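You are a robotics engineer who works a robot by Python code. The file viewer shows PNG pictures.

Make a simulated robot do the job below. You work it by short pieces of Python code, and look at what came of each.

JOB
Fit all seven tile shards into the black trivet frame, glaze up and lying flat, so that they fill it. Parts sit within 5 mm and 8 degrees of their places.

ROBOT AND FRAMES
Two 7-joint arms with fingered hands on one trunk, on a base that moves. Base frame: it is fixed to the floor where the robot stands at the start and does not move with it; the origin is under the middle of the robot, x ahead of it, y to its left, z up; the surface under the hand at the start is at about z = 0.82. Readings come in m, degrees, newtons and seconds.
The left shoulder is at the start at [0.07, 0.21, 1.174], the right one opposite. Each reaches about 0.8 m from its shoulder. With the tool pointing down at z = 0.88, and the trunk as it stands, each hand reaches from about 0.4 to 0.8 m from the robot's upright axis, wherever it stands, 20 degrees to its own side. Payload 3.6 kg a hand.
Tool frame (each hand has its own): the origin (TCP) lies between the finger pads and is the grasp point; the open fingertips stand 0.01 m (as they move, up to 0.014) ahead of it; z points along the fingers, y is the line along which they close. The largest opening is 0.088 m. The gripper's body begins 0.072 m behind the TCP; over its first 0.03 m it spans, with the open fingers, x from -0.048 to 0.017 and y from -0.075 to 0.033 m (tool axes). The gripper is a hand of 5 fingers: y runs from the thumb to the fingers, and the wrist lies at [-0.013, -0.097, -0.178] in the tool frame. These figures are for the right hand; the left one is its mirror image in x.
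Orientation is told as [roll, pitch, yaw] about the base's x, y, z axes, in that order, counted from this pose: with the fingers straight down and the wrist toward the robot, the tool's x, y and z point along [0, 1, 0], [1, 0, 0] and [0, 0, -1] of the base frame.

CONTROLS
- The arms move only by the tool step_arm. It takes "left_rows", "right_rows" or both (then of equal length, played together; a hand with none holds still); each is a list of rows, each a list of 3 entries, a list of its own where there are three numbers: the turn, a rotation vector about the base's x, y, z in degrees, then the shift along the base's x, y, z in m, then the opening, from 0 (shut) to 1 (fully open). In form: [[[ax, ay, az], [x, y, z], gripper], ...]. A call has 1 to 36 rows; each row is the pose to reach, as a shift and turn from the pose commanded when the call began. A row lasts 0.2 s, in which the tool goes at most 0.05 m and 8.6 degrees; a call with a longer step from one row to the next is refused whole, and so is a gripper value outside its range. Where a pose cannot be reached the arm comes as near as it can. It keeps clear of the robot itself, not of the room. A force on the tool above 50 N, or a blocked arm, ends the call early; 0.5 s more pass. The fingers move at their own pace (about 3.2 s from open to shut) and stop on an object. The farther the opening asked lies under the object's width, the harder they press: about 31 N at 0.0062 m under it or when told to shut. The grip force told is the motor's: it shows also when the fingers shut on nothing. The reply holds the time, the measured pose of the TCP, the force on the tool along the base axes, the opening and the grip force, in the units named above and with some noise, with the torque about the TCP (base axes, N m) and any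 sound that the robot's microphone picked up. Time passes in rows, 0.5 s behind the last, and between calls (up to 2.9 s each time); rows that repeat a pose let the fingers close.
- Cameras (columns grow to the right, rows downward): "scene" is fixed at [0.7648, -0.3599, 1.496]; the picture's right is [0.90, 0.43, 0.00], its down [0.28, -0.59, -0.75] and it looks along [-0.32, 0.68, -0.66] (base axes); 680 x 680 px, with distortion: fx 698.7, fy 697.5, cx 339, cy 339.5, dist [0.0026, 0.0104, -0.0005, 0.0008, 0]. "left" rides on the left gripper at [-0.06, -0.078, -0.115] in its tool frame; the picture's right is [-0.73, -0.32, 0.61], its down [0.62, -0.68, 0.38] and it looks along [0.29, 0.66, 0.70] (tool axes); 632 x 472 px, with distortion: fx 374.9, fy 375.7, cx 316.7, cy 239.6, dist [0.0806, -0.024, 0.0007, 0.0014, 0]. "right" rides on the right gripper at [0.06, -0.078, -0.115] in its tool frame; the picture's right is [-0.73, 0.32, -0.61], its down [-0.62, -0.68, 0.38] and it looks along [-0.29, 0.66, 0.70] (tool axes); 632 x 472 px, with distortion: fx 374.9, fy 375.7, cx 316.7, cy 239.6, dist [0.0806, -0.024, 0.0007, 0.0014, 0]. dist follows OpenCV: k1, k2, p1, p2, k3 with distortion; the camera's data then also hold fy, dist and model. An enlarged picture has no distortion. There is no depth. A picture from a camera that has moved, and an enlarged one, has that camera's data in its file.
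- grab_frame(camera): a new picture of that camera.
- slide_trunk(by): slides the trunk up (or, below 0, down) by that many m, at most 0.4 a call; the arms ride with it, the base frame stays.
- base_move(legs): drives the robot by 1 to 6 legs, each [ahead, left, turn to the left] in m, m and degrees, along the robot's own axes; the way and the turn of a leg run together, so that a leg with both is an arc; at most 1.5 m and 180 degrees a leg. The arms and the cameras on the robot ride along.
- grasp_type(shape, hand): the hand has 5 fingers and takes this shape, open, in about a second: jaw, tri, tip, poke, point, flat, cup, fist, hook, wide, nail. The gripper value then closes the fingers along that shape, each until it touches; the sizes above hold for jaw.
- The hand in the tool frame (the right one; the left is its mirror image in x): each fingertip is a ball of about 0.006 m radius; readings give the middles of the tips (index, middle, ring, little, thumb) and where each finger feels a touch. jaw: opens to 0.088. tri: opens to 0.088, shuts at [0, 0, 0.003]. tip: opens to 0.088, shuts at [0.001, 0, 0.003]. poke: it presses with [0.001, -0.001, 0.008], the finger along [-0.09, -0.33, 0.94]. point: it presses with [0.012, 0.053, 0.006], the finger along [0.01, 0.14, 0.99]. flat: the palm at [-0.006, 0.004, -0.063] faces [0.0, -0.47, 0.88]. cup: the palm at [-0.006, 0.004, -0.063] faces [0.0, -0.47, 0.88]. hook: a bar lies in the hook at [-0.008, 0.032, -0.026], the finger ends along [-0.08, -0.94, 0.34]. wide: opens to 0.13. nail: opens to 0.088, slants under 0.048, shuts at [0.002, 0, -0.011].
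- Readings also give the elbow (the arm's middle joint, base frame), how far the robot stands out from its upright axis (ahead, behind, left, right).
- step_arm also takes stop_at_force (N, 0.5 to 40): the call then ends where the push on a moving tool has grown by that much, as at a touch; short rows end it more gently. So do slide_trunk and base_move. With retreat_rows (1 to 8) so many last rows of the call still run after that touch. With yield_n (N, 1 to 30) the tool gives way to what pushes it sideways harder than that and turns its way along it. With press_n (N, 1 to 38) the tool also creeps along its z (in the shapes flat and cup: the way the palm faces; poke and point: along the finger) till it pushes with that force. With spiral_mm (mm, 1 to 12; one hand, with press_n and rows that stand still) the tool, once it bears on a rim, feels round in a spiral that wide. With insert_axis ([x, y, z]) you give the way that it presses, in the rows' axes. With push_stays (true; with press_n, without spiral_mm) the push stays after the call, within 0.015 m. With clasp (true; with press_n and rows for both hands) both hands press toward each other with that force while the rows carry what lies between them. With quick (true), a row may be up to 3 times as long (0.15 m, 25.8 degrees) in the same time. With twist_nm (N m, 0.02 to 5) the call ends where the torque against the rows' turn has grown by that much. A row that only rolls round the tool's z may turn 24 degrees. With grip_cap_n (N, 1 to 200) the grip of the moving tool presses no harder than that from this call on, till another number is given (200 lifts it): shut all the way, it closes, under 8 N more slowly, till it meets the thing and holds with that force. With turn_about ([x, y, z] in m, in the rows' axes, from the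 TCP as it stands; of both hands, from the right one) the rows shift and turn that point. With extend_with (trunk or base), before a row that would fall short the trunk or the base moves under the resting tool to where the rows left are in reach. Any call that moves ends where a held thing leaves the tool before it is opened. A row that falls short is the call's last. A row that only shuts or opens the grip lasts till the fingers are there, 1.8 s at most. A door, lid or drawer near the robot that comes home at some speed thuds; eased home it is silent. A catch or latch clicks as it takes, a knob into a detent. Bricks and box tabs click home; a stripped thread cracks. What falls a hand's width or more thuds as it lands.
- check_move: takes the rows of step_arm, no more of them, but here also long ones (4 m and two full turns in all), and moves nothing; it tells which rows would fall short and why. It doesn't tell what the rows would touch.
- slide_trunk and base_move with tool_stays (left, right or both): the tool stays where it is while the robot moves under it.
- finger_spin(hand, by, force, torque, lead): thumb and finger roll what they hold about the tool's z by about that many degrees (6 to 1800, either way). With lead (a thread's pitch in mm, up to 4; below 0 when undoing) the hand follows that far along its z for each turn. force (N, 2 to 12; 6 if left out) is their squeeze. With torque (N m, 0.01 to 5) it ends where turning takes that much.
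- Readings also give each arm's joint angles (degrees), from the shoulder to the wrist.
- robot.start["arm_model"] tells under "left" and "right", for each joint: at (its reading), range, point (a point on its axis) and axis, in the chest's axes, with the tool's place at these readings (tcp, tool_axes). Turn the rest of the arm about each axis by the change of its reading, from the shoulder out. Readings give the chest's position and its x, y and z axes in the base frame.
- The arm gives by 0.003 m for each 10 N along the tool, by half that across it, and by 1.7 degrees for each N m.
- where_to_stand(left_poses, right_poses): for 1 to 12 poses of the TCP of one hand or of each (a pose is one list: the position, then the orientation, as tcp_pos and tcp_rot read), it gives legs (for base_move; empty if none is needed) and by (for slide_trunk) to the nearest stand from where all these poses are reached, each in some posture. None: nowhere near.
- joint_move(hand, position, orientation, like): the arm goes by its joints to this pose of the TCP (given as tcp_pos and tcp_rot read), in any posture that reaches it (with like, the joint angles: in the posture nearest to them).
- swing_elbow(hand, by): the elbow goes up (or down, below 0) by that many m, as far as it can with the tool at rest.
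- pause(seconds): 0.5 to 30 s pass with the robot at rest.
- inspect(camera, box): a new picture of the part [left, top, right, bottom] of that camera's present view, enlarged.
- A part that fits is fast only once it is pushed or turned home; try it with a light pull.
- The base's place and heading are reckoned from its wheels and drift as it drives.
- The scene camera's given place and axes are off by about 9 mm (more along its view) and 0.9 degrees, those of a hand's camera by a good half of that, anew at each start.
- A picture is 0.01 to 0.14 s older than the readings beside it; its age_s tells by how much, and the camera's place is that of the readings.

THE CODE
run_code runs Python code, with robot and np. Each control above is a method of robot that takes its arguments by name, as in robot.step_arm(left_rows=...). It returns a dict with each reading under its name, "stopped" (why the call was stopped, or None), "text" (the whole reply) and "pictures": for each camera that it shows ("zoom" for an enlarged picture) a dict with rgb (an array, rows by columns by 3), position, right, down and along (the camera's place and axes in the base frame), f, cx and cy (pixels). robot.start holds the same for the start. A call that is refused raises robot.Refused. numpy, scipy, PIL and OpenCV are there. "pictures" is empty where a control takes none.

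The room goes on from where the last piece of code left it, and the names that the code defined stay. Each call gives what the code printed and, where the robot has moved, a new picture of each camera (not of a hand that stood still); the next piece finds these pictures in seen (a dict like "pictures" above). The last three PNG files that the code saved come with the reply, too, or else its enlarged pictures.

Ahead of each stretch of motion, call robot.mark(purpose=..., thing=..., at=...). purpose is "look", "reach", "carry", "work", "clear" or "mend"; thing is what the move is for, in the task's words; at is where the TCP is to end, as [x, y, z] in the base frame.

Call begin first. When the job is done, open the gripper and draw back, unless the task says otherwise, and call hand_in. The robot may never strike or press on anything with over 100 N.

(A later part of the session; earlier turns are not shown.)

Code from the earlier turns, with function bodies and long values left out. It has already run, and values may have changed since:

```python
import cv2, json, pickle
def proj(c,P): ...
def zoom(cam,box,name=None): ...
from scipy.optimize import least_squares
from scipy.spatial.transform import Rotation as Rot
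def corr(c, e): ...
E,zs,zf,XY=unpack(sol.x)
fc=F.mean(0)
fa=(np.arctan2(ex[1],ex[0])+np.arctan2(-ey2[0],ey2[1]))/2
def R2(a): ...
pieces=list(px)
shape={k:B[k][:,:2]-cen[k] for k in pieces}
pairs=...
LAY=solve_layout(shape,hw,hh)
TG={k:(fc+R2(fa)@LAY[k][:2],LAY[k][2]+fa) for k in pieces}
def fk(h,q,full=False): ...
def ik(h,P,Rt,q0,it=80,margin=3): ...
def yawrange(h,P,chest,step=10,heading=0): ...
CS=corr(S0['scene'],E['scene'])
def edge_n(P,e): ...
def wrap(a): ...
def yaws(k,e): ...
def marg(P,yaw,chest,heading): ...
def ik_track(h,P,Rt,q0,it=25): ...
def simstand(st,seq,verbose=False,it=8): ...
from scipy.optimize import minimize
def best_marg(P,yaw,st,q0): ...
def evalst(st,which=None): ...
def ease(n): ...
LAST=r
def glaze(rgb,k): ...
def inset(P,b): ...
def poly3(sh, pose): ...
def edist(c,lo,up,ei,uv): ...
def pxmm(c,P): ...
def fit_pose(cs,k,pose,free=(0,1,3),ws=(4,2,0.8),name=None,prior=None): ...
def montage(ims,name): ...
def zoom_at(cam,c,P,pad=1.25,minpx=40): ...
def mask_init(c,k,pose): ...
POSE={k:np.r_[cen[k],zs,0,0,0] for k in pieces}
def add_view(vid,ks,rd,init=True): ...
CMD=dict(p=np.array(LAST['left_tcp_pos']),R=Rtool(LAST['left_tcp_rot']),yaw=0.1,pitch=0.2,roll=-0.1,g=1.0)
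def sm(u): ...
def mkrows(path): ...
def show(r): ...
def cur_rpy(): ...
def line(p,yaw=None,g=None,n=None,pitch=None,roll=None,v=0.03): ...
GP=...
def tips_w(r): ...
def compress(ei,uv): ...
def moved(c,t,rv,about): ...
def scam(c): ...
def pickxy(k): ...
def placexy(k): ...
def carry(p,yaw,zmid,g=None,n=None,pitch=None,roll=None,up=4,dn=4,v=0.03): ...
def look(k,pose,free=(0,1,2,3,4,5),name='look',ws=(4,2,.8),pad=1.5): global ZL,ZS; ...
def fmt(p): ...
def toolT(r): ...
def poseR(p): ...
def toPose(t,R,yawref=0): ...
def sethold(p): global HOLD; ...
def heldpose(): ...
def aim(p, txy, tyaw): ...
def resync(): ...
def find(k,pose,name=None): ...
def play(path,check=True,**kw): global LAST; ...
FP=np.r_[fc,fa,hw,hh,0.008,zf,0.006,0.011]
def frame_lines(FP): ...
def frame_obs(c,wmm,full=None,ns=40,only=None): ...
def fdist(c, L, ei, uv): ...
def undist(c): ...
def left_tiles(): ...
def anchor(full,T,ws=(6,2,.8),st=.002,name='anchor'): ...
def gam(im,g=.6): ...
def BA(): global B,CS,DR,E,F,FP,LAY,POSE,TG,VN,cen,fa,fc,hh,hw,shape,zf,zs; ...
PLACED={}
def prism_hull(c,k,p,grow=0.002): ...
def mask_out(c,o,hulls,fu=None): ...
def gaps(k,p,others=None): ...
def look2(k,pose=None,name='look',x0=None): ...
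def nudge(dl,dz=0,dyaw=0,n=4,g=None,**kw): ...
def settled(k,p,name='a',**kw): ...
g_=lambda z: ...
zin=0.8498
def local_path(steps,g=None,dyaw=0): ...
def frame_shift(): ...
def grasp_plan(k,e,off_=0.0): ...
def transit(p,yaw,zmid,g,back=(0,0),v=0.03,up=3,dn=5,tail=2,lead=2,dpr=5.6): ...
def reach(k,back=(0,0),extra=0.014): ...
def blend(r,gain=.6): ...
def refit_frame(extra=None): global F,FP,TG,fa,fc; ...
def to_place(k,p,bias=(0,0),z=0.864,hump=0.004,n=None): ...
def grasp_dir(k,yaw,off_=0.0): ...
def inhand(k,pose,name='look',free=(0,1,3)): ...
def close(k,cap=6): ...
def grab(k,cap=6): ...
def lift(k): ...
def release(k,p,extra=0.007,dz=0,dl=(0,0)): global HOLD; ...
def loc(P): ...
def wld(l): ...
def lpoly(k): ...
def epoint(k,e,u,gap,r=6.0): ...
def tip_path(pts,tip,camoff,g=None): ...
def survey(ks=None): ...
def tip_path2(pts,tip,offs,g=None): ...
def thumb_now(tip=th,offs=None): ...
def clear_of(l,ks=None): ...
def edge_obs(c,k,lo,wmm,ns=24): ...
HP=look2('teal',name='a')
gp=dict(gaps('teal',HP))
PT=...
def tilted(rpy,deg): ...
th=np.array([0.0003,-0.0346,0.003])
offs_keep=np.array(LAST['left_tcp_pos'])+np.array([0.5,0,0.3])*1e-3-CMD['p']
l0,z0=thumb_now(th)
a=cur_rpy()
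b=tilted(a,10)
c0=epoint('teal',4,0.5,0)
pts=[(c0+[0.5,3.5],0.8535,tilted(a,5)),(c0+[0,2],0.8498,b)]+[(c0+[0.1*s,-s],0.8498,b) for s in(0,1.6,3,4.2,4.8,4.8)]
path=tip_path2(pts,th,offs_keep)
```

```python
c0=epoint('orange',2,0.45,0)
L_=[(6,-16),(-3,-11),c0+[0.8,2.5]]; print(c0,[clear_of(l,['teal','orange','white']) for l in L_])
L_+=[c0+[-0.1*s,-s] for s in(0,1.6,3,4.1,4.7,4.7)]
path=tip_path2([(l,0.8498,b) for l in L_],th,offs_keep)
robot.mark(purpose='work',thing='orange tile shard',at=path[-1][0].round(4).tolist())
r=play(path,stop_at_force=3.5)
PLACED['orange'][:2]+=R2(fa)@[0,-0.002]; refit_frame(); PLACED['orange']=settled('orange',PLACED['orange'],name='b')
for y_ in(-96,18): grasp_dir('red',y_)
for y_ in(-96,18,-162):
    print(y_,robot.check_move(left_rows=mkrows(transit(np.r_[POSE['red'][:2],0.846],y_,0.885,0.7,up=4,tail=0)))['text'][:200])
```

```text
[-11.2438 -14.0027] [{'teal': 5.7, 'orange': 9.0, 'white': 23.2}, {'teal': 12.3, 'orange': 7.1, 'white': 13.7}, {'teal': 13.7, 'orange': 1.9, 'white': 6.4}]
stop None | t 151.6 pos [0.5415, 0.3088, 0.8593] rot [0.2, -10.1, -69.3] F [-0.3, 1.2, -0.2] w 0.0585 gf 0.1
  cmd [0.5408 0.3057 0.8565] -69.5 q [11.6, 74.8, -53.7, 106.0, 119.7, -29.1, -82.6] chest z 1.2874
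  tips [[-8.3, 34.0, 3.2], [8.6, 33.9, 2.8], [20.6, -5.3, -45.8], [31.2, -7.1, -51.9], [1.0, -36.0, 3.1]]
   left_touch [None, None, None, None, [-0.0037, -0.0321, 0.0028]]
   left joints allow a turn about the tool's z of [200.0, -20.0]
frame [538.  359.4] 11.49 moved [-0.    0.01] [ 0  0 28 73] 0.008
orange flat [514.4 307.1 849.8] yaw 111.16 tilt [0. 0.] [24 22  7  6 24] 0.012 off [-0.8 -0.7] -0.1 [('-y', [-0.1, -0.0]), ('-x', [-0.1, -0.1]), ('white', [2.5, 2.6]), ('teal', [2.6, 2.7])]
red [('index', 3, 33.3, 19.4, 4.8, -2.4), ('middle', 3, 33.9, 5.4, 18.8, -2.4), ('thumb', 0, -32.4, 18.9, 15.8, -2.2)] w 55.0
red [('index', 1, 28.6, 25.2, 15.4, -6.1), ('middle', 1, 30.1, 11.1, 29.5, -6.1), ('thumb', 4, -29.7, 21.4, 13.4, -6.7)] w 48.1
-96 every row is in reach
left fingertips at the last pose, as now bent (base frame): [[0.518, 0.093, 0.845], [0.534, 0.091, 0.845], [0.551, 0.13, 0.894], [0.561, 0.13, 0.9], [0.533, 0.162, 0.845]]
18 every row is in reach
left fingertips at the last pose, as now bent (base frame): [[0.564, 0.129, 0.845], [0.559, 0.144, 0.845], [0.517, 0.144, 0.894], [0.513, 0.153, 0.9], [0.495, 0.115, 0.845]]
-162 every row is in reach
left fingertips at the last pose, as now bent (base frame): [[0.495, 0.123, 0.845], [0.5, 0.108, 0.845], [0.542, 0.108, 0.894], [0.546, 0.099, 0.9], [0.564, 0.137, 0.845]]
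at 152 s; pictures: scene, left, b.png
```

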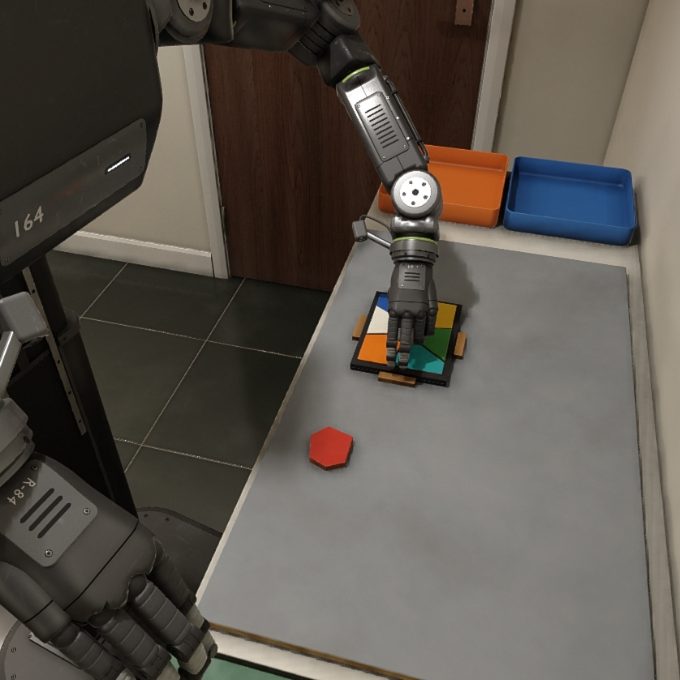

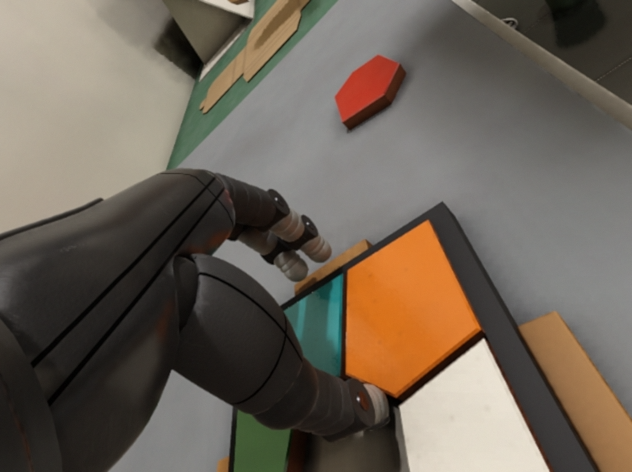

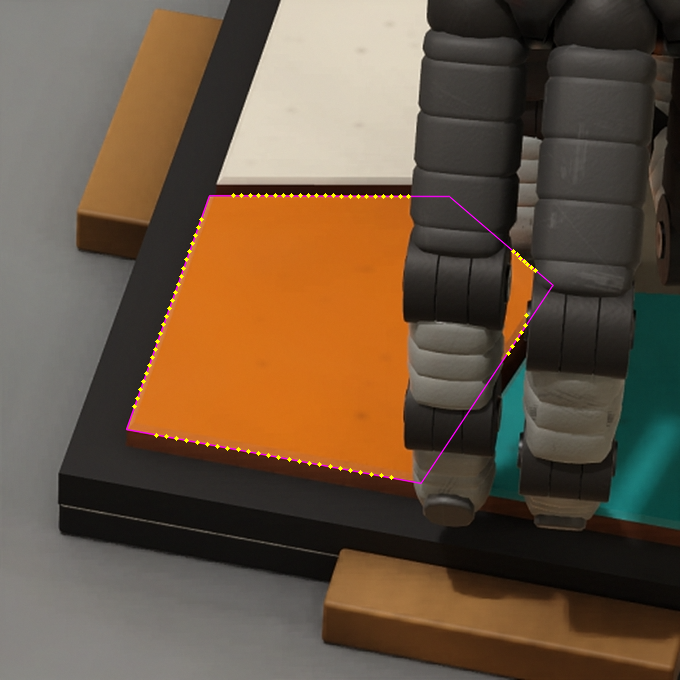

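```python
GP['red']=grasp_dir('red',-96)
r=reach('red',back=R2(fa)@[0.003,0.005])
if r:
    survey(); inhand('red',POSE['red'],name='b')
    def hole_best():
        def g(x): return np.array([v for _,vv in gaps_raw('red',np.r_[TG['red'][0]+x[:2]*1e-3,zin,TG['red'][1]+np.radians(x[2]),0,0]) for v in vv])
        s=minimize(lambda x:np.log(np.exp(-4*g(x)).sum()),np.zeros(3),method='Powell'); print('best',s.x,g(s.x).round(1)); return TG['red'][0]+s.x[:2]*1e-3,TG['red'][1]+np.radians(s.x[2])
    def gaps_raw(k,p):
        P=poly3(shape[k],p)[0][:,:2]; s=[]
        for a_,i,b_,j in pairs:
            if a_==k:
                pq,_,_,n=edge_n(poly3(shape[b_],PLACED[b_])[0][:,:2],j); s.append((b_,[1e3*(P[v]-pq)@n for v in(i,(i+1)%len(P))]))
        return s
    HB=hole_best()
```

```text
red [('index', 3, 33.3, 19.4, 4.8, -2.4), ('middle', 3, 33.9, 5.4, 18.8, -2.4), ('thumb', 0, -32.4, 18.9, 15.8, -2.2)] w 55.0
stop None | t 153.8 pos [0.5311, 0.127, 0.8611] rot [0.4, 0.1, -95.8] F [1.1, 0.6, -0.6] w 0.0695 gf 0.2
  cmd [0.5296 0.1242 0.86  ] -96.0 q [30.9, 46.9, -66.8, 111.9, 72.2, -54.1, -46.4] chest z 1.2863
  tips [[-7.7, 40.3, 2.6], [8.0, 40.8, 3.5], [20.6, -5.3, -45.8], [31.2, -7.1, -51.9], [-0.6, -40.8, 2.8]]
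   left joints allow a turn about the tool's z of [200.0, -120.0]
frame [538.  359.4] 11.54 moved [-0.   -0.04] [ 0  0 31  0] 0.005
blue flat [503.6 406.8 849.8] yaw -144.19 tilt [0. 0.] [ 9  0  0  0 24] 0.004 off [-0.7 -0.2] 0.1 [('-x', [-0.1, -0.1]), ('+y', [1.0, 0.8]), ('yellow', [2.6, 2.4]), ('white', [0.2, 0.2])]
yellow flat [562.1 414.  849.8] yaw 29.77 tilt [0. 0.] [24 24 24 24  4] 0.008 off [0.7 0.9] -0.1 [('+y', [-0.2, -0.2]), ('+x', [-0.2, -0.1]), ('green', [1.5, 1.5]), ('blue', [2.4, 2.6])]
green flat [583.8 356.1 849.8] yaw -7.63 tilt [0. 0.] [24 24 24 20] 0.056 off [0.8 0.8] -0.0 [('+x', [-0.2, -0.2]), ('teal', [2.4, 2.5]), ('yellow', [1.4, 1.4])]
white flat [498.  304.3 849.8] yaw 18.35 tilt [0. 0.] [24  0  0  1] 0.08 off [ -9.4 -54.9] 155.8 [('-x', [34.7, 8.2]), ('blue', [108.4, 90.6]), ('orange', [3.6, -10.7])]
orange flat [514.5 307.  849.8] yaw 111.16 tilt [0. 0.] [ 0  0 16 24  2] 0.007 off [-0.7 -0.7] -0.1 [('-y', [-0.1, -0.0]), ('-x', [-0.1, -0.1]), ('white', [-3.8, 10.7]), ('teal', [2.5, 2.7])]
teal flat [570.6 310.1 849.8] yaw -43.60 tilt [0. 0.] [24 10 24 24 24] 0.028 off [ 0.6 -0.7] -0.1 [('+x', [0.1, 0.1]), ('-y', [-0.1, 0.1]), ('orange', [2.6, 2.6]), ('green', [2.4, 2.5])]
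red left cam [530.2 124.  843.6] yaw 0.16 tilt [0. 0.] [21 20 24 24 24 24] 0.066
code70:8: RuntimeWarning: overflow encountered in exp
  s=minimize(lambda x:np.log(np.exp(-4*g(x)).sum()),np.zeros(3),method='Powell'); print('best',s.x,g(s.x).round(1)); return TG['red'][0]+s.x[:2]*1e-3,TG['red'][1]+np.radians(s.x[2])
best [-11.9584  -0.7082 -24.8916] [ 6.8 23.8  4.  14.  -7.2  2.8 -6.8 -7.2 -7.4  3.7  2.9 17.5]
at 154 s; pictures: scene, left, a.png, b.png
```

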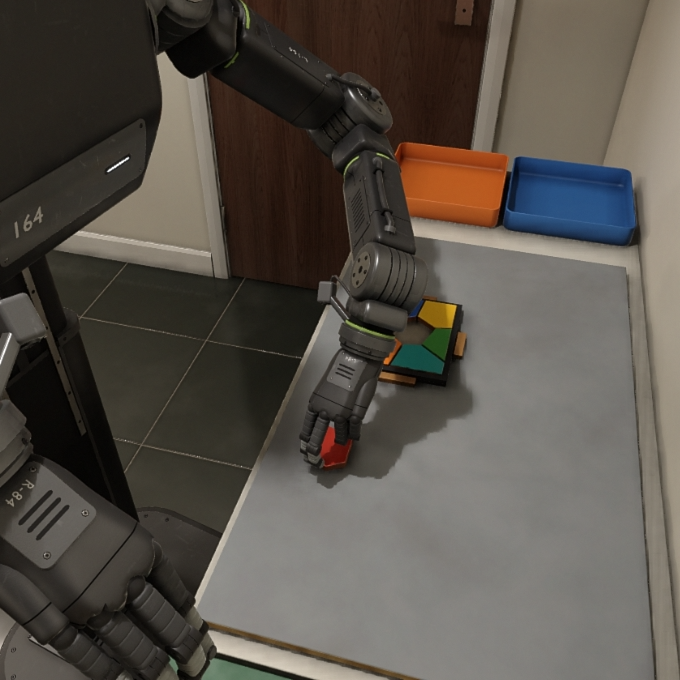

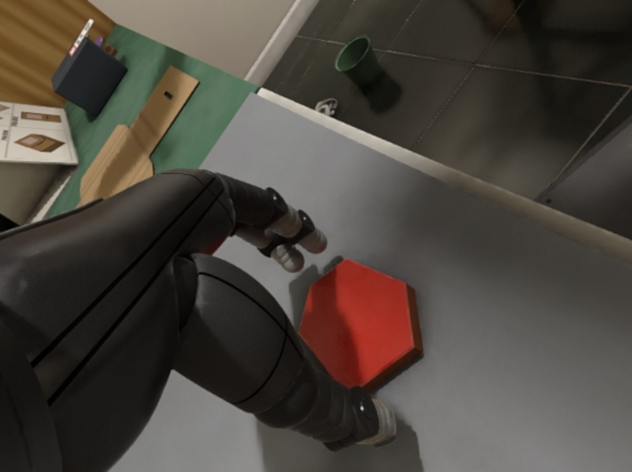

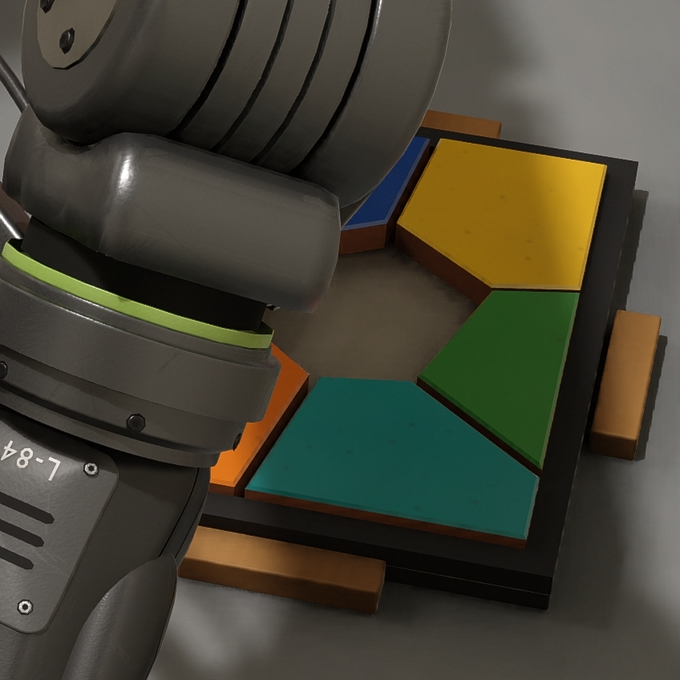

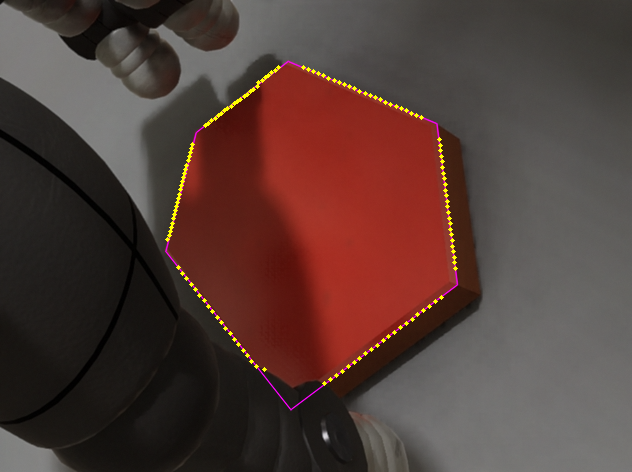

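```python
PLACED['white']=np.r_[0.4957,0.3607,zin,np.radians(-137.39),0,0]; FP[2]=fa=np.radians(11.49); TG={k:(fc+R2(fa)@LAY[k][:2],LAY[k][2]+fa) for k in pieces}
HB=hole_best()
HP=grab('red')
if HP is not None and LAST['left_grip_force']>4 and sum(t is not None for t in LAST['left_touch'])==3:
    HP=lift('red')
    if HP is not None and LAST['left_grip_force']>4: HP=to_place('red',HP,bias=(-0.3,-1.2),z=0.8635,hump=0.007)
```

```text
best [ 0.0929 -0.1828  0.038 ] [1.6 1.6 1.9 1.9 2.2 2.1 1.8 1.8 1.6 1.7 2.5 2.5]
red left cam [530.2 124.  843.6] yaw 0.16 tilt [0. 0.] [21 20 24 24 24 24] 0.066
move [ -1.   -3.6 -15.5]
stop None | t 155.5 pos [0.5285, 0.1214, 0.848] rot [0.4, 0.0, -95.8] F [0.2, -0.3, 0.0] w 0.0695 gf 0.1
  cmd [0.5286 0.1206 0.8445] -96.0 q [30.0, 45.5, -67.5, 110.0, 71.1, -52.9, -47.2] chest z 1.2863
  tips [[-7.7, 40.3, 2.6], [8.0, 40.8, 3.5], [20.6, -5.3, -45.8], [31.2, -7.1, -51.9], [-0.6, -40.8, 2.8]]
   left joints allow a turn about the tool's z of [200.0, -130.0]
stop None | t 157.6 pos [0.5293, 0.1216, 0.8472] rot [0.4, 0.0, -95.8] F [1.1, 0.2, 2.8] w 0.053 gf 6.7
  cmd [0.5286 0.1206 0.8472] -96.0 q [29.9, 45.5, -67.6, 109.9, 71.0, -52.8, -47.2] chest z 1.2863
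  tips [[-8.3, 30.8, 3.9], [8.2, 29.9, 3.4], [21.3, -5.7, -54.5], [31.4, -5.8, -59.4], [-0.5, -33.6, 3.0]]
   left_mean force [0.56, 0.02, 2.41]
   left_touch [[-0.0074, 0.0264, 0.0031], [0.0077, 0.0258, 0.0027], None, None, [-0.0002, -0.0294, 0.0026]]
   right_mean force [0.06, -0.01, -0.23]
   left joints allow a turn about the tool's z of [200.0, -130.0]
red left cam [530.5 125.6 845.3] yaw 0.14 tilt [0. 0.] [10  0 13 21 24 24] 0.036
in hand [ 0.7 -4.1  1.9] [ 0.4 -0. ] -5.9
stop None | t 159.1 pos [0.528, 0.1203, 0.8693] rot [0.5, 0.0, -95.8] F [0.5, -0.1, -1.2] w 0.053 gf 5.9
  cmd [0.5286 0.1206 0.8677] -96.0 q [31.2, 46.7, -66.6, 113.6, 71.2, -55.0, -44.3] chest z 1.2863
  tips [[-8.3, 30.8, 3.9], [8.2, 29.9, 3.4], [21.3, -5.7, -54.5], [31.4, -5.8, -59.4], [-0.5, -33.6, 3.0]]
   left_touch [[-0.007, 0.0264, 0.0032], [0.0079, 0.0255, 0.0031], None, None, [0.0001, -0.0297, 0.0041]]
   left joints allow a turn about the tool's z of [200.0, -120.0]
red left cam [528.8 126.  867.4] yaw -0.22 tilt [-0.  -0.1] [ 0  0 12 24 24 24] 0.056
in hand [ 0.2 -5.7  1.9] [ 0.4 -0. ] -5.6
stop None | t 162.4 pos [0.5408, 0.3593, 0.865] rot [0.4, 0.0, -115.4] F [-0.1, 0.5, -1.3] w 0.053 gf 6.5
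  cmd [0.5388 0.3563 0.8635] -115.4 q [28.9, 67.3, -57.8, 93.5, 105.9, -71.3, -105.7] chest z 1.288
  tips [[-8.3, 30.8, 3.9], [7.8, 31.1, 3.6], [21.8, -4.5, -54.6], [31.0, -4.2, -58.4], [-0.5, -33.6, 3.0]]
   left_touch [[-0.007, 0.0273, 0.0047], [0.0083, 0.0261, 0.0039], None, None, [0.0, -0.0286, 0.0052]]
   left joints allow a turn about the tool's z of [130.0, -60.0]
red [542.  362.8 862.1] yaw -19.60 tilt [0.4 1.2] cam off [-0.6 -0.6  1.3] [0.05 0.02 0.03] [(47, 0.08), (86, 0.02), (28, 0.04), (241, 0.04)]
  target [541.5 362.6] -19.63 gaps [('green', [1.5, 1.5]), ('teal', [2.2, 2.2]), ('orange', [2.7, 2.6]), ('white', [2.0, 2.0]), ('blue', [1.4, 1.5]), ('yellow', [2.0, 2.0])]
in hand [-0.3 -4.5  4.2] [ 1.6 -0.1] -5.8
at 162 s; pictures: scene, left, a.png, look.png
```

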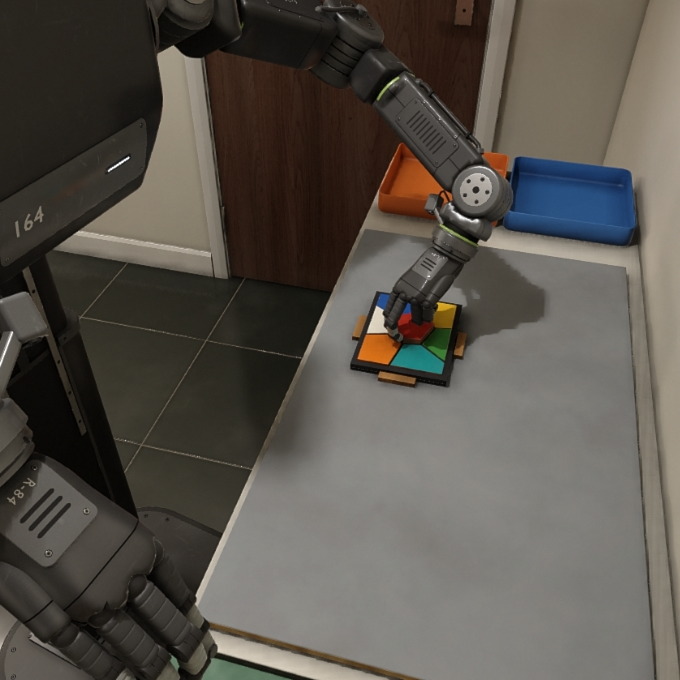

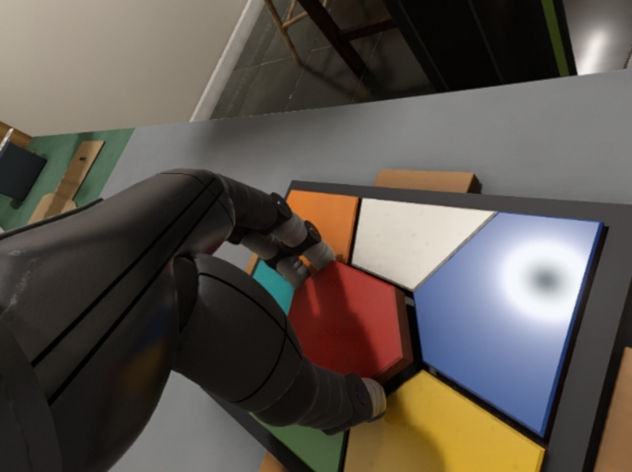

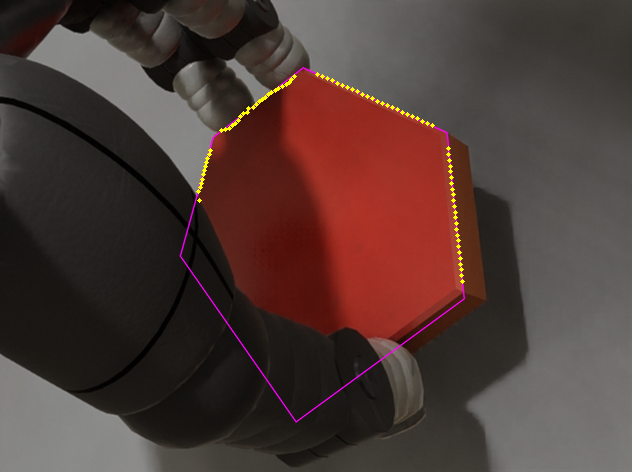

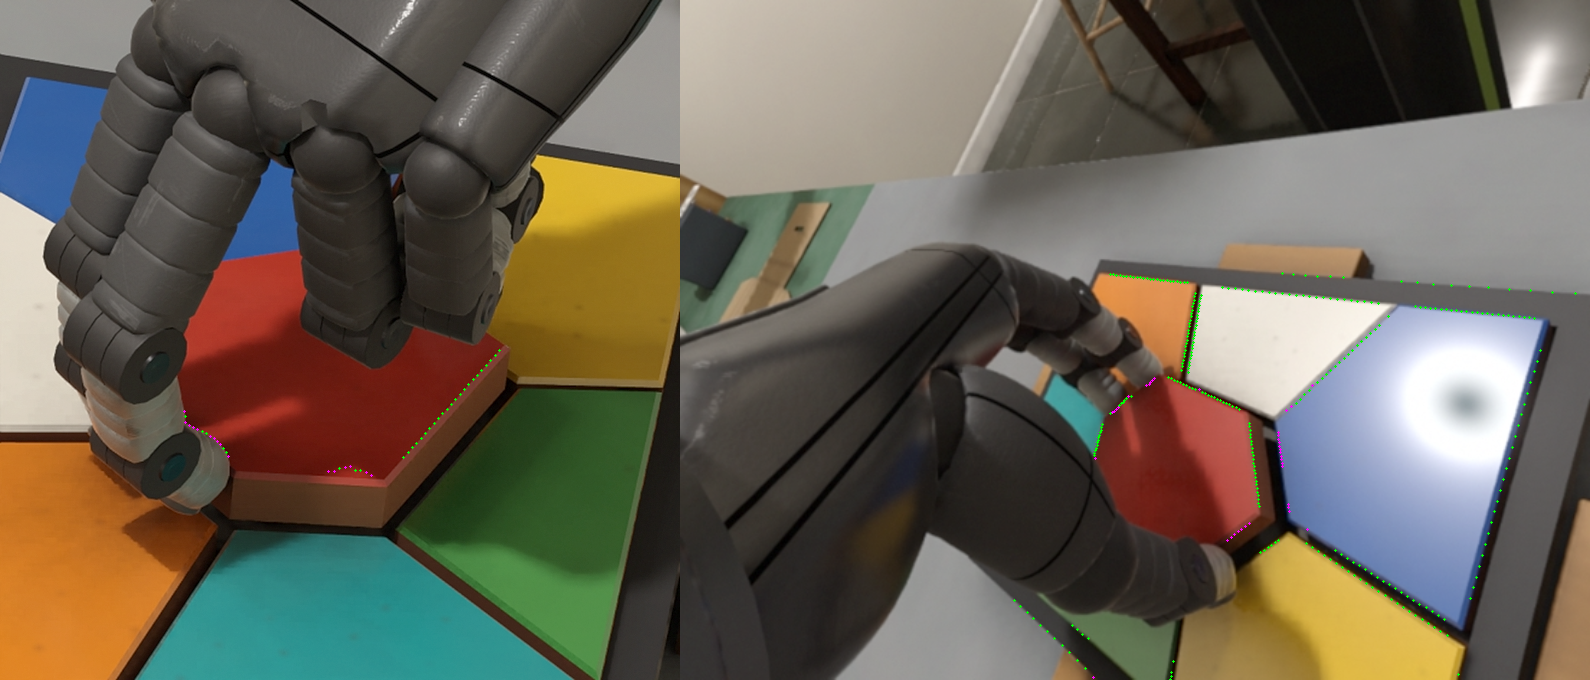

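```python
z=zoom_at('scene',CS,poly3(shape['red'],HP)[0],pad=1.5); c=scam(z); im=gam(c['rgb'],.7).copy()
lo,_=poly3(shape['red'],HP)
for P in (lo,lo-poseR(HP)[:,2]*.0084): cv2.polylines(im,[(proj(c,P)*16).astype(np.int32)],True,(0,255,255),1,cv2.LINE_AA,4)
zl=zoom('left',[270,240,470,410]); c2=moved(corr(zl,E['left']),np.array([-.6,-.6,1.3])*1e-3,np.radians([.05,.02,.03]),np.array(LAST['left_tcp_pos'])); im2=gam(zl['rgb'],.7).copy()
for P in (lo,lo-poseR(HP)[:,2]*.0084): cv2.polylines(im2,[(proj(c2,P)*16).astype(np.int32)],True,(0,255,255),1,cv2.LINE_AA,4)
for j in PLACED: cv2.polylines(im2,[(proj(c2,poly3(shape[j],PLACED[j])[0])*16).astype(np.int32)],True,(255,0,255),1,cv2.LINE_AA,4)
montage([im,im2],'a')
```

```text
at 162 s; pictures: a.png
```

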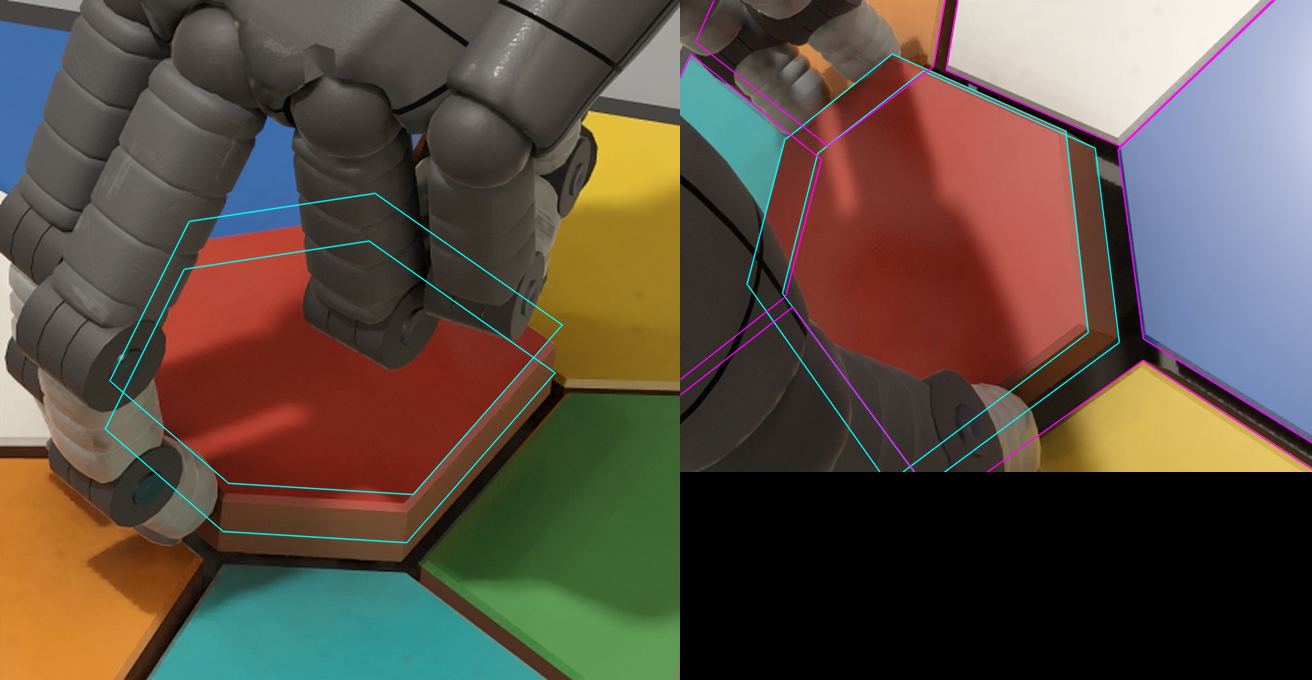

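```python
def f(p):
    lo,up=poly3(shape['red'],p); bo=lo-poseR(p)[:,2]*.0084
    r1=proj(c,np.array([lo[1],lo[2],lo[3],bo[2],bo[3]]))-[(556,345),(407,513),(225,502),(401,562),(220,552)]
    r2=proj(c2,np.array([lo[4],lo[5],lo[0],bo[5],bo[0]]))-[(213,54),(387,132),(407,329),(415,149),(438,339)]
    return np.r_[r1.ravel(),r2.ravel(),edist(c,lo,up,np.array([5,5]),np.array([(207,241),(302,227.)]))]
s=least_squares(f,HP,x_scale=[.001]*3+[.03]*3); print(fmt(s.x),s.fun.round(1)); print(gaps('red',s.x))
ph=s.x.copy(); ph[:3]-=np.array([-.6,-.6,1.3])*1e-3; sethold(ph)
p,O,m=fit_pose([c,c2],'red',s.x,free=range(6),ws=(.6,.5),name='a'); print(fmt(p),m,gaps('red',p)); print(HB)
HP=p
```

```text
[542.1 361.2 859.7] yaw -19.51 tilt [-0.3  0.5] [ 0.5  0.2  1.1 -0.1 -1.7  0.6  1.  -0.3 -1.7 -0.7  0.6  1.6 -0.9  0.2  1.3 -0.1 -1.  -0.1 -0.3 -0.2  0.2 -0.3]
[('green', [1.1, 1.0]), ('teal', [0.6, 0.5]), ('orange', [1.3, 1.2]), ('white', [2.0, 2.0]), ('blue', [2.8, 2.9]), ('yellow', [3.6, 3.5])]
in hand [ 0.5 -3.1  6.6] [ 0.8 -0.5] -5.9
[541.9 361.2 859.9] yaw -19.47 tilt [-0.3  0.9] 0.02002119315011226 [('green', [1.3, 1.2]), ('teal', [0.6, 0.6]), ('orange', [1.2, 1.0]), ('white', [1.9, 1.8]), ('blue', [2.7, 2.8]), ('yellow', [3.7, 3.6])]
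(array([0.5416, 0.3624]), np.float64(-0.3419250353711887))
at 162 s; pictures: a.png
```

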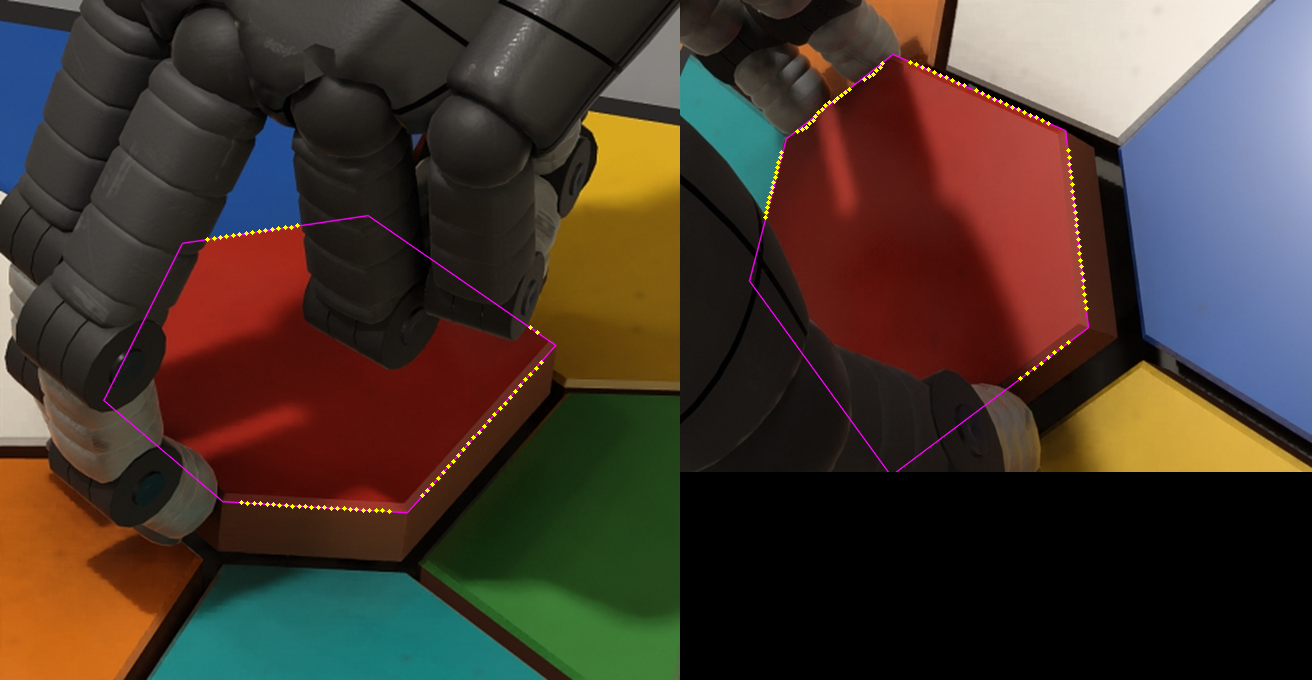

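```python
r=nudge([0.0,1.1],dz=-2.0,n=3)
p0=HP+np.r_[R2(fa)@[0,.0011],-.002,0,0,0]
def red_fit(p0):
    c=scam(zoom_at('scene',CS,poly3(shape['red'],p0)[0],pad=1.5)); cl=corr(zoom('left',[270,240,470,410]),E['left']); about=np.array(LAST['left_tcp_pos'])
    cw=corr(zoom('left',[300,175,632,472]),E['left']); x=np.array([-.6,-.6,1.3])*1e-3; mv=lambda c,x:moved(c,x,np.radians([.05,.02,.03]),about)
    for w in(2.5,1,.6):
        OP=[]
        for cc in(cl,cw):
            for j in('white','blue','yellow','orange'):
                PJ=poly3(shape[j],PLACED[j]); o=mask_out(mv(cc,x),edge_obs(mv(cc,x),j,PJ[0],w),[prism_hull(mv(cc,x),'red',p0,.001)])
                if len(o[0]): OP.append((cc,PJ,o))
        s=least_squares(lambda x:np.concatenate([edist(mv(cc,x),*PJ,*o)/pxmm(cc,PJ[0].mean(0)) for cc,PJ,o in OP]),x,loss='cauchy',f_scale=w/5,x_scale=.001); x=s.x
    print('cam',x*1e3,np.median(np.abs(s.fun)))
    best=None
    for d in([0,0,0],[1,0,0],[-1,0,0],[0,1,0],[0,-1,0],[0,0,1],[0,0,-1]):
        p,O,m=fit_pose([c,mv(cl,x)],'red',p0+np.r_[d,0,0,0]*1e-3,free=range(6),ws=(1,.5)); sc=(len(O[0][0])+len(O[1][0]))/(m+.03)
        if best is None or sc>best[0]: best=(sc,p)
    p,O,m=fit_pose([c,mv(cl,x)],'red',best[1],free=range(6),ws=(.5,),name='a'); print(fmt(p),m,gaps('red',p)); return p
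HP=red_fit(p0)
```

```text
stop None | t 163.2 pos [0.5392, 0.3581, 0.8635] rot [0.4, 0.1, -115.4] F [-0.3, -0.8, 0.0] w 0.053 gf 5.9
  cmd [0.5386 0.3573 0.8615] -115.4 q [28.7, 67.3, -57.8, 93.4, 105.9, -71.1, -105.8] chest z 1.288
  tips [[-8.3, 30.8, 3.9], [7.8, 31.1, 3.6], [21.8, -4.5, -54.6], [31.0, -4.2, -58.4], [-0.5, -33.6, 3.0]]
   left_touch [[-0.0069, 0.0264, 0.0043], [0.0085, 0.0258, 0.0033], None, None, [0.0, -0.0289, 0.005]]
   left joints allow a turn about the tool's z of [130.0, -60.0]
cam [-0.5016 -0.25    0.5573] 0.1004759563948461
[540.7 361.7 858.1] yaw -19.38 tilt [-0.6  1.2] 0.04104396241058182 [('green', [2.7, 2.5]), ('teal', [1.5, 1.5]), ('orange', [1.0, 0.8]), ('white', [0.6, 0.5]), ('blue', [1.6, 1.6]), ('yellow', [3.8, 3.7])]
at 163 s; pictures: scene, a.png
```

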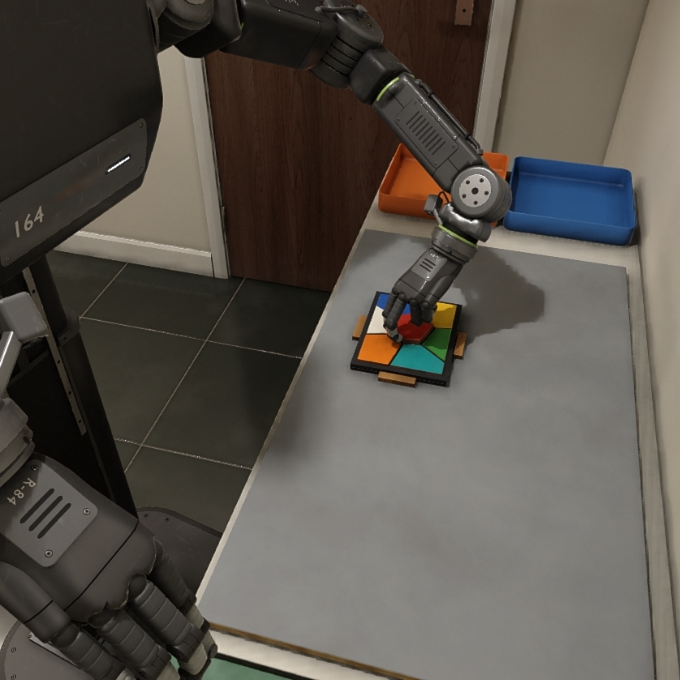

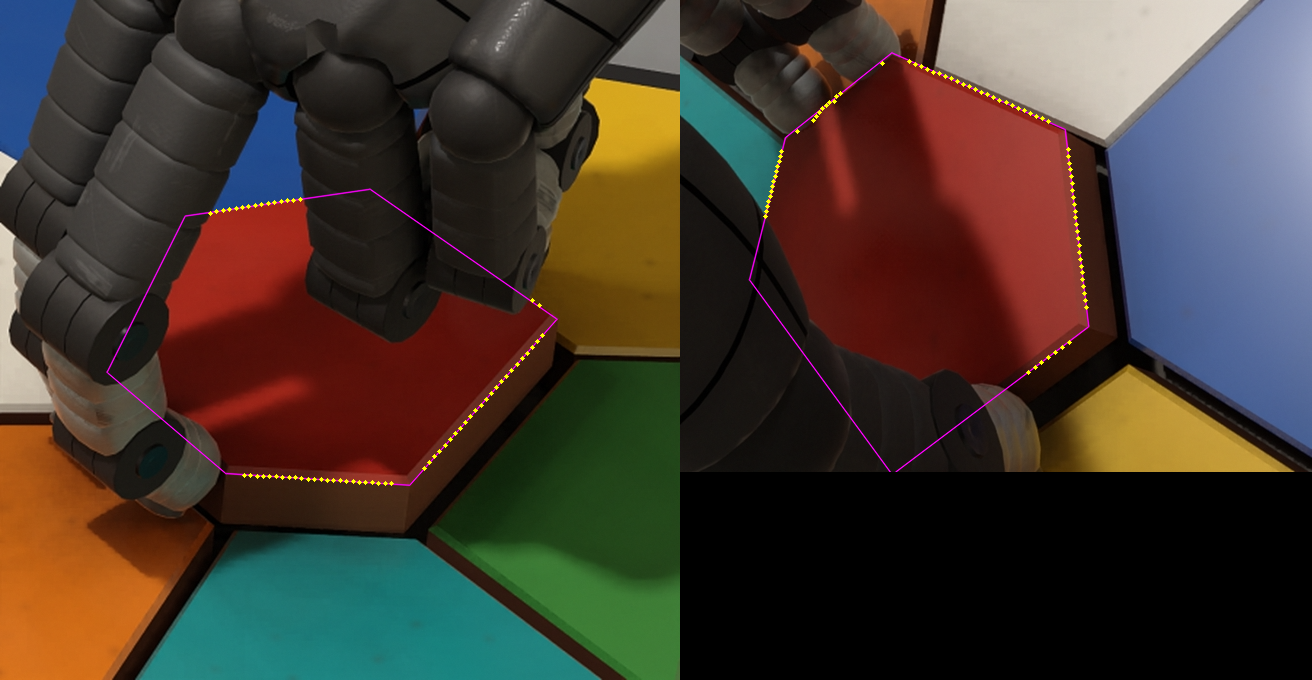

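```python
P=CMD['p']+np.r_[R2(fa)@np.array([0.7,0.4]),-0.4]*1e-3
r=play([(P,cur_rpy(),CMD['g'])]*2+[(P,cur_rpy(),(GP['red']['w']+0.006)/0.0875)]*2,check=False)
p0=HP.copy(); p0[2]=zin; p0[4:]=0; p0[:2]=HB[0]
PR=red_fit(p0)
```

```text
stop None | t 164.6 pos [0.5385, 0.3586, 0.8608] rot [0.4, 0.1, -115.4] F [0.3, -0.1, -0.3] w 0.0597 gf 0.1
  cmd [0.5392 0.3579 0.8611] -115.4 q [28.6, 67.1, -57.9, 93.3, 105.8, -71.0, -105.9] chest z 1.288
  tips [[-8.4, 34.5, 3.8], [7.3, 33.5, 4.7], [21.8, -4.5, -54.6], [31.0, -4.2, -58.4], [0.2, -36.2, 3.6]]
   left_mean force [0.29, 0.18, -0.31]
   right_mean force [-0.09, 0.03, 0.01]
   left joints allow a turn about the tool's z of [130.0, -60.0]
cam [-0.7185 -0.1611  0.012 ] 0.06091185253723046
[540.6 361.8 849.9] yaw -19.52 tilt [-0.2  0.3] 0.033692065111431 [('green', [2.5, 2.5]), ('teal', [1.7, 1.6]), ('orange', [1.2, 1.0]), ('white', [0.7, 0.7]), ('blue', [1.5, 1.5]), ('yellow', [3.5, 3.5])]
at 165 s; pictures: scene, left, a.png
```

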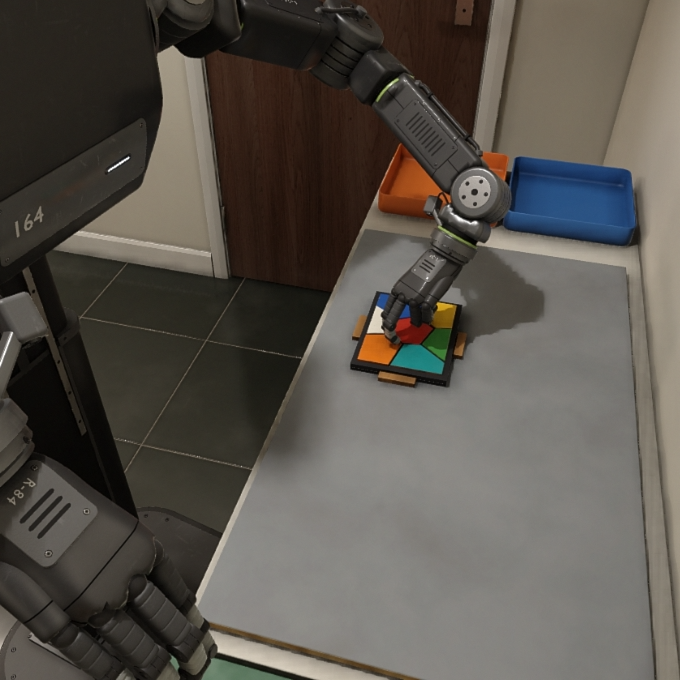

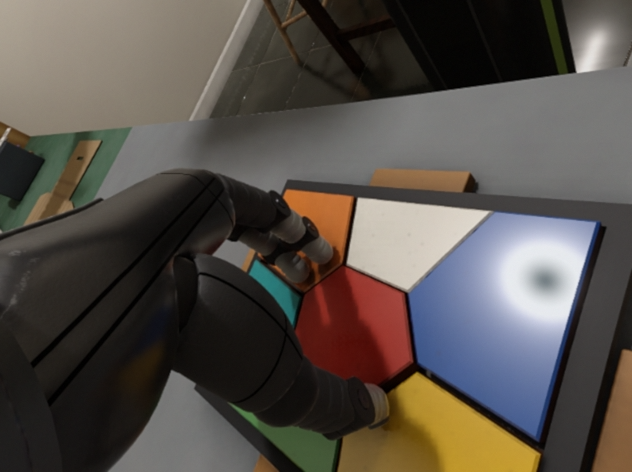

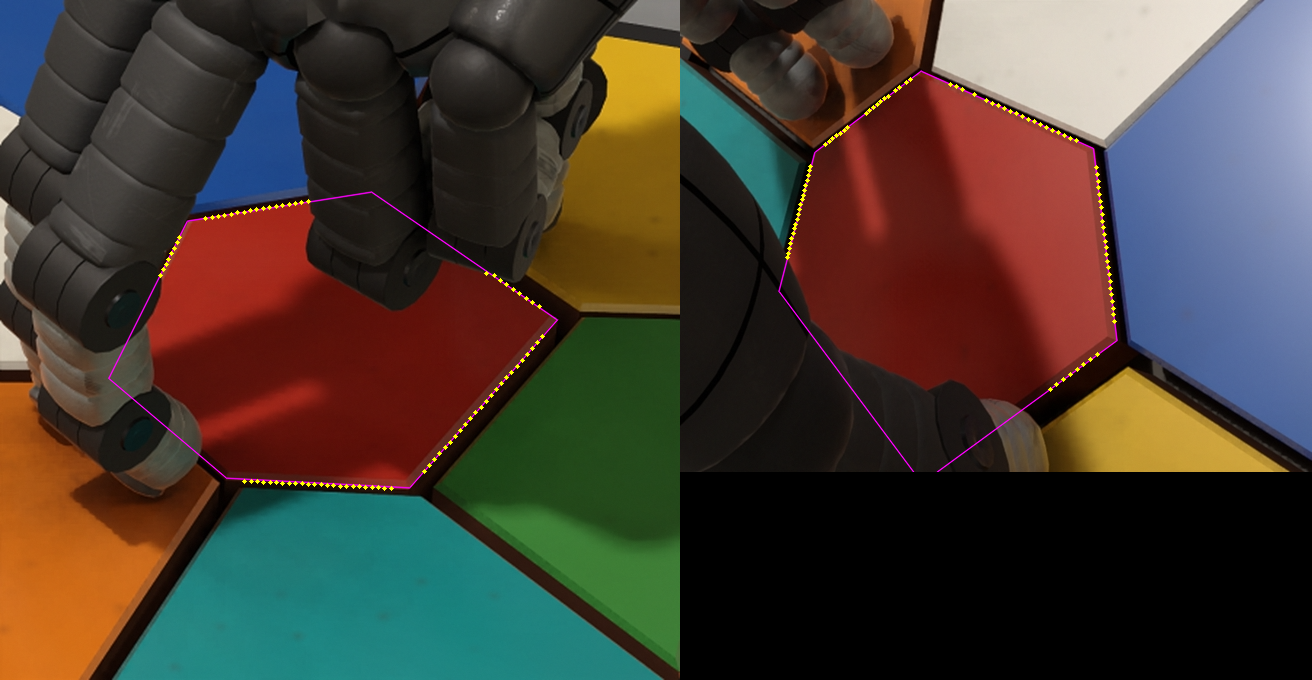

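```python
PLACED['red']=PR
robot.mark(purpose='clear',thing='black trivet frame with the seven shards',at=[0.56,0.47,1.02])
p0=CMD['p'].copy(); a=cur_rpy(); p1=np.array([0.56,0.47,1.02]); N=11
path=[(np.r_[p0[:2]+(p1-p0)[:2]*sm((i-1)/(N-1)),p0[2]+(p1-p0)[2]*sm(i/N)],a+(np.array([0,0,-70])-a)*sm((i-1)/(N-1)),CMD['g'] if i<3 else 1.0) for i in range(1,N+1)]
r=play(path)
if r:
    survey()
    full=robot.grab_frame(camera='left')['pictures']['left']; c0=corr(full,E['left'])
    for j in PLACED:
        P=poly3(shape[j],PLACED[j])[0]; zl=zoom_at('left',c0,P,pad=1.4)
        if zl is None: continue
        cl=corr(zl,E['left']); p,O,m=fit_pose([cl],j,PLACED[j]); print(j,'hand cam minus scene',((p-PLACED[j])[:2]*1e3).round(1),np.degrees(p[3]-PLACED[j][3]).round(2),len(O[0][0]),round(m,3))
```

```text
stop None | t 167.4 pos [0.5606, 0.47, 1.0195] rot [0.1, 0.1, -69.9] F [-0.4, 0.3, -0.1] w 0.0818 gf 0.0
  cmd [0.56 0.47 1.02] -70.0 q [27.2, 97.5, -49.9, 100.2, 133.8, -56.7, -85.4] chest z 1.288
  tips [[-7.1, 47.8, 3.3], [6.1, 49.4, 3.1], [21.5, -5.8, -46.0], [31.6, -7.1, -52.3], [-0.7, -49.6, 1.1]]
   left joints allow a turn about the tool's z of [20.0, -90.0]
frame [538.  359.4] 11.49 moved [0.   0.02] [ 0  0 78 73] 0.009
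blue flat [503.6 406.8 849.8] yaw -144.20 tilt [0. 0.] [24 24 24 24 24] 0.042 off [-0.7 -0.3] 0.1 [('-x', [-0.2, -0.2]), ('+y', [1.0, 0.8]), ('yellow', [2.5, 2.4]), ('white', [0.1, 0.2]), ('red', [1.5, 1.5])]
yellow flat [562.1 414.  849.8] yaw 29.78 tilt [0. 0.] [24 24 24 24 24] 0.013 off [0.7 0.9] 0.0 [('+y', [-0.2, -0.3]), ('+x', [-0.1, -0.1]), ('green', [1.4, 1.4]), ('blue', [2.4, 2.5]), ('red', [3.4, 3.5])]
green flat [583.7 356.1 849.8] yaw -7.67 tilt [0. 0.] [24 24 24 24] 0.031 off [0.8 0.8] -0.0 [('+x', [-0.2, -0.2]), ('teal', [2.5, 2.4]), ('yellow', [1.3, 1.4]), ('red', [2.4, 2.5])]
white flat [495.7 360.7 849.8] yaw -137.40 tilt [0. 0.] [24 24 24 24] 0.007 off [-0.4  0.8] 0.1 [('-x', [0.3, 0.2]), ('blue', [0.2, 0.2]), ('orange', [2.7, 2.6]), ('red', [0.8, 0.8])]
orange flat [514.4 307.1 849.8] yaw 111.18 tilt [0. 0.] [24 24 24 24 24] 0.031 off [-0.7 -0.7] -0.0 [('-y', [-0.1, -0.0]), ('-x', [-0.1, -0.1]), ('white', [2.5, 2.6]), ('teal', [2.7, 2.6]), ('red', [1.1, 1.2])]
teal flat [570.6 310.1 849.8] yaw -43.58 tilt [0. 0.] [24 24 24 24 24] 0.054 off [ 0.7 -0.7] -0.0 [('+x', [0.0, -0.0]), ('-y', [-0.0, 0.0]), ('orange', [2.7, 2.7]), ('green', [2.5, 2.5]), ('red', [1.7, 1.7])]
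red flat [540.6 361.7 849.8] yaw -19.66 tilt [0. 0.] [24 24 24 19 20 24] 0.048 off [-1.  -0.8] -0.0 [('green', [2.4, 2.5]), ('teal', [1.5, 1.6]), ('orange', [1.0, 1.0]), ('white', [0.7, 0.8]), ('blue', [1.5, 1.7]), ('yellow', [3.6, 3.6])]
blue hand cam minus scene [1.  0.7] 0.1 120 0.033
yellow hand cam minus scene [0.9 0.9] 0.11 120 0.033
green hand cam minus scene [1.  0.9] 0.1 96 0.043
white hand cam minus scene [ 1.2 -0.5] 0.13 73 0.036
orange hand cam minus scene [1.1 0.8] 0.12 120 0.037
teal hand cam minus scene [1.1 1. ] 0.15 120 0.039
red hand cam minus scene [1.  0.9] 0.17 136 0.088
at 167 s; pictures: scene, left, a.png
```

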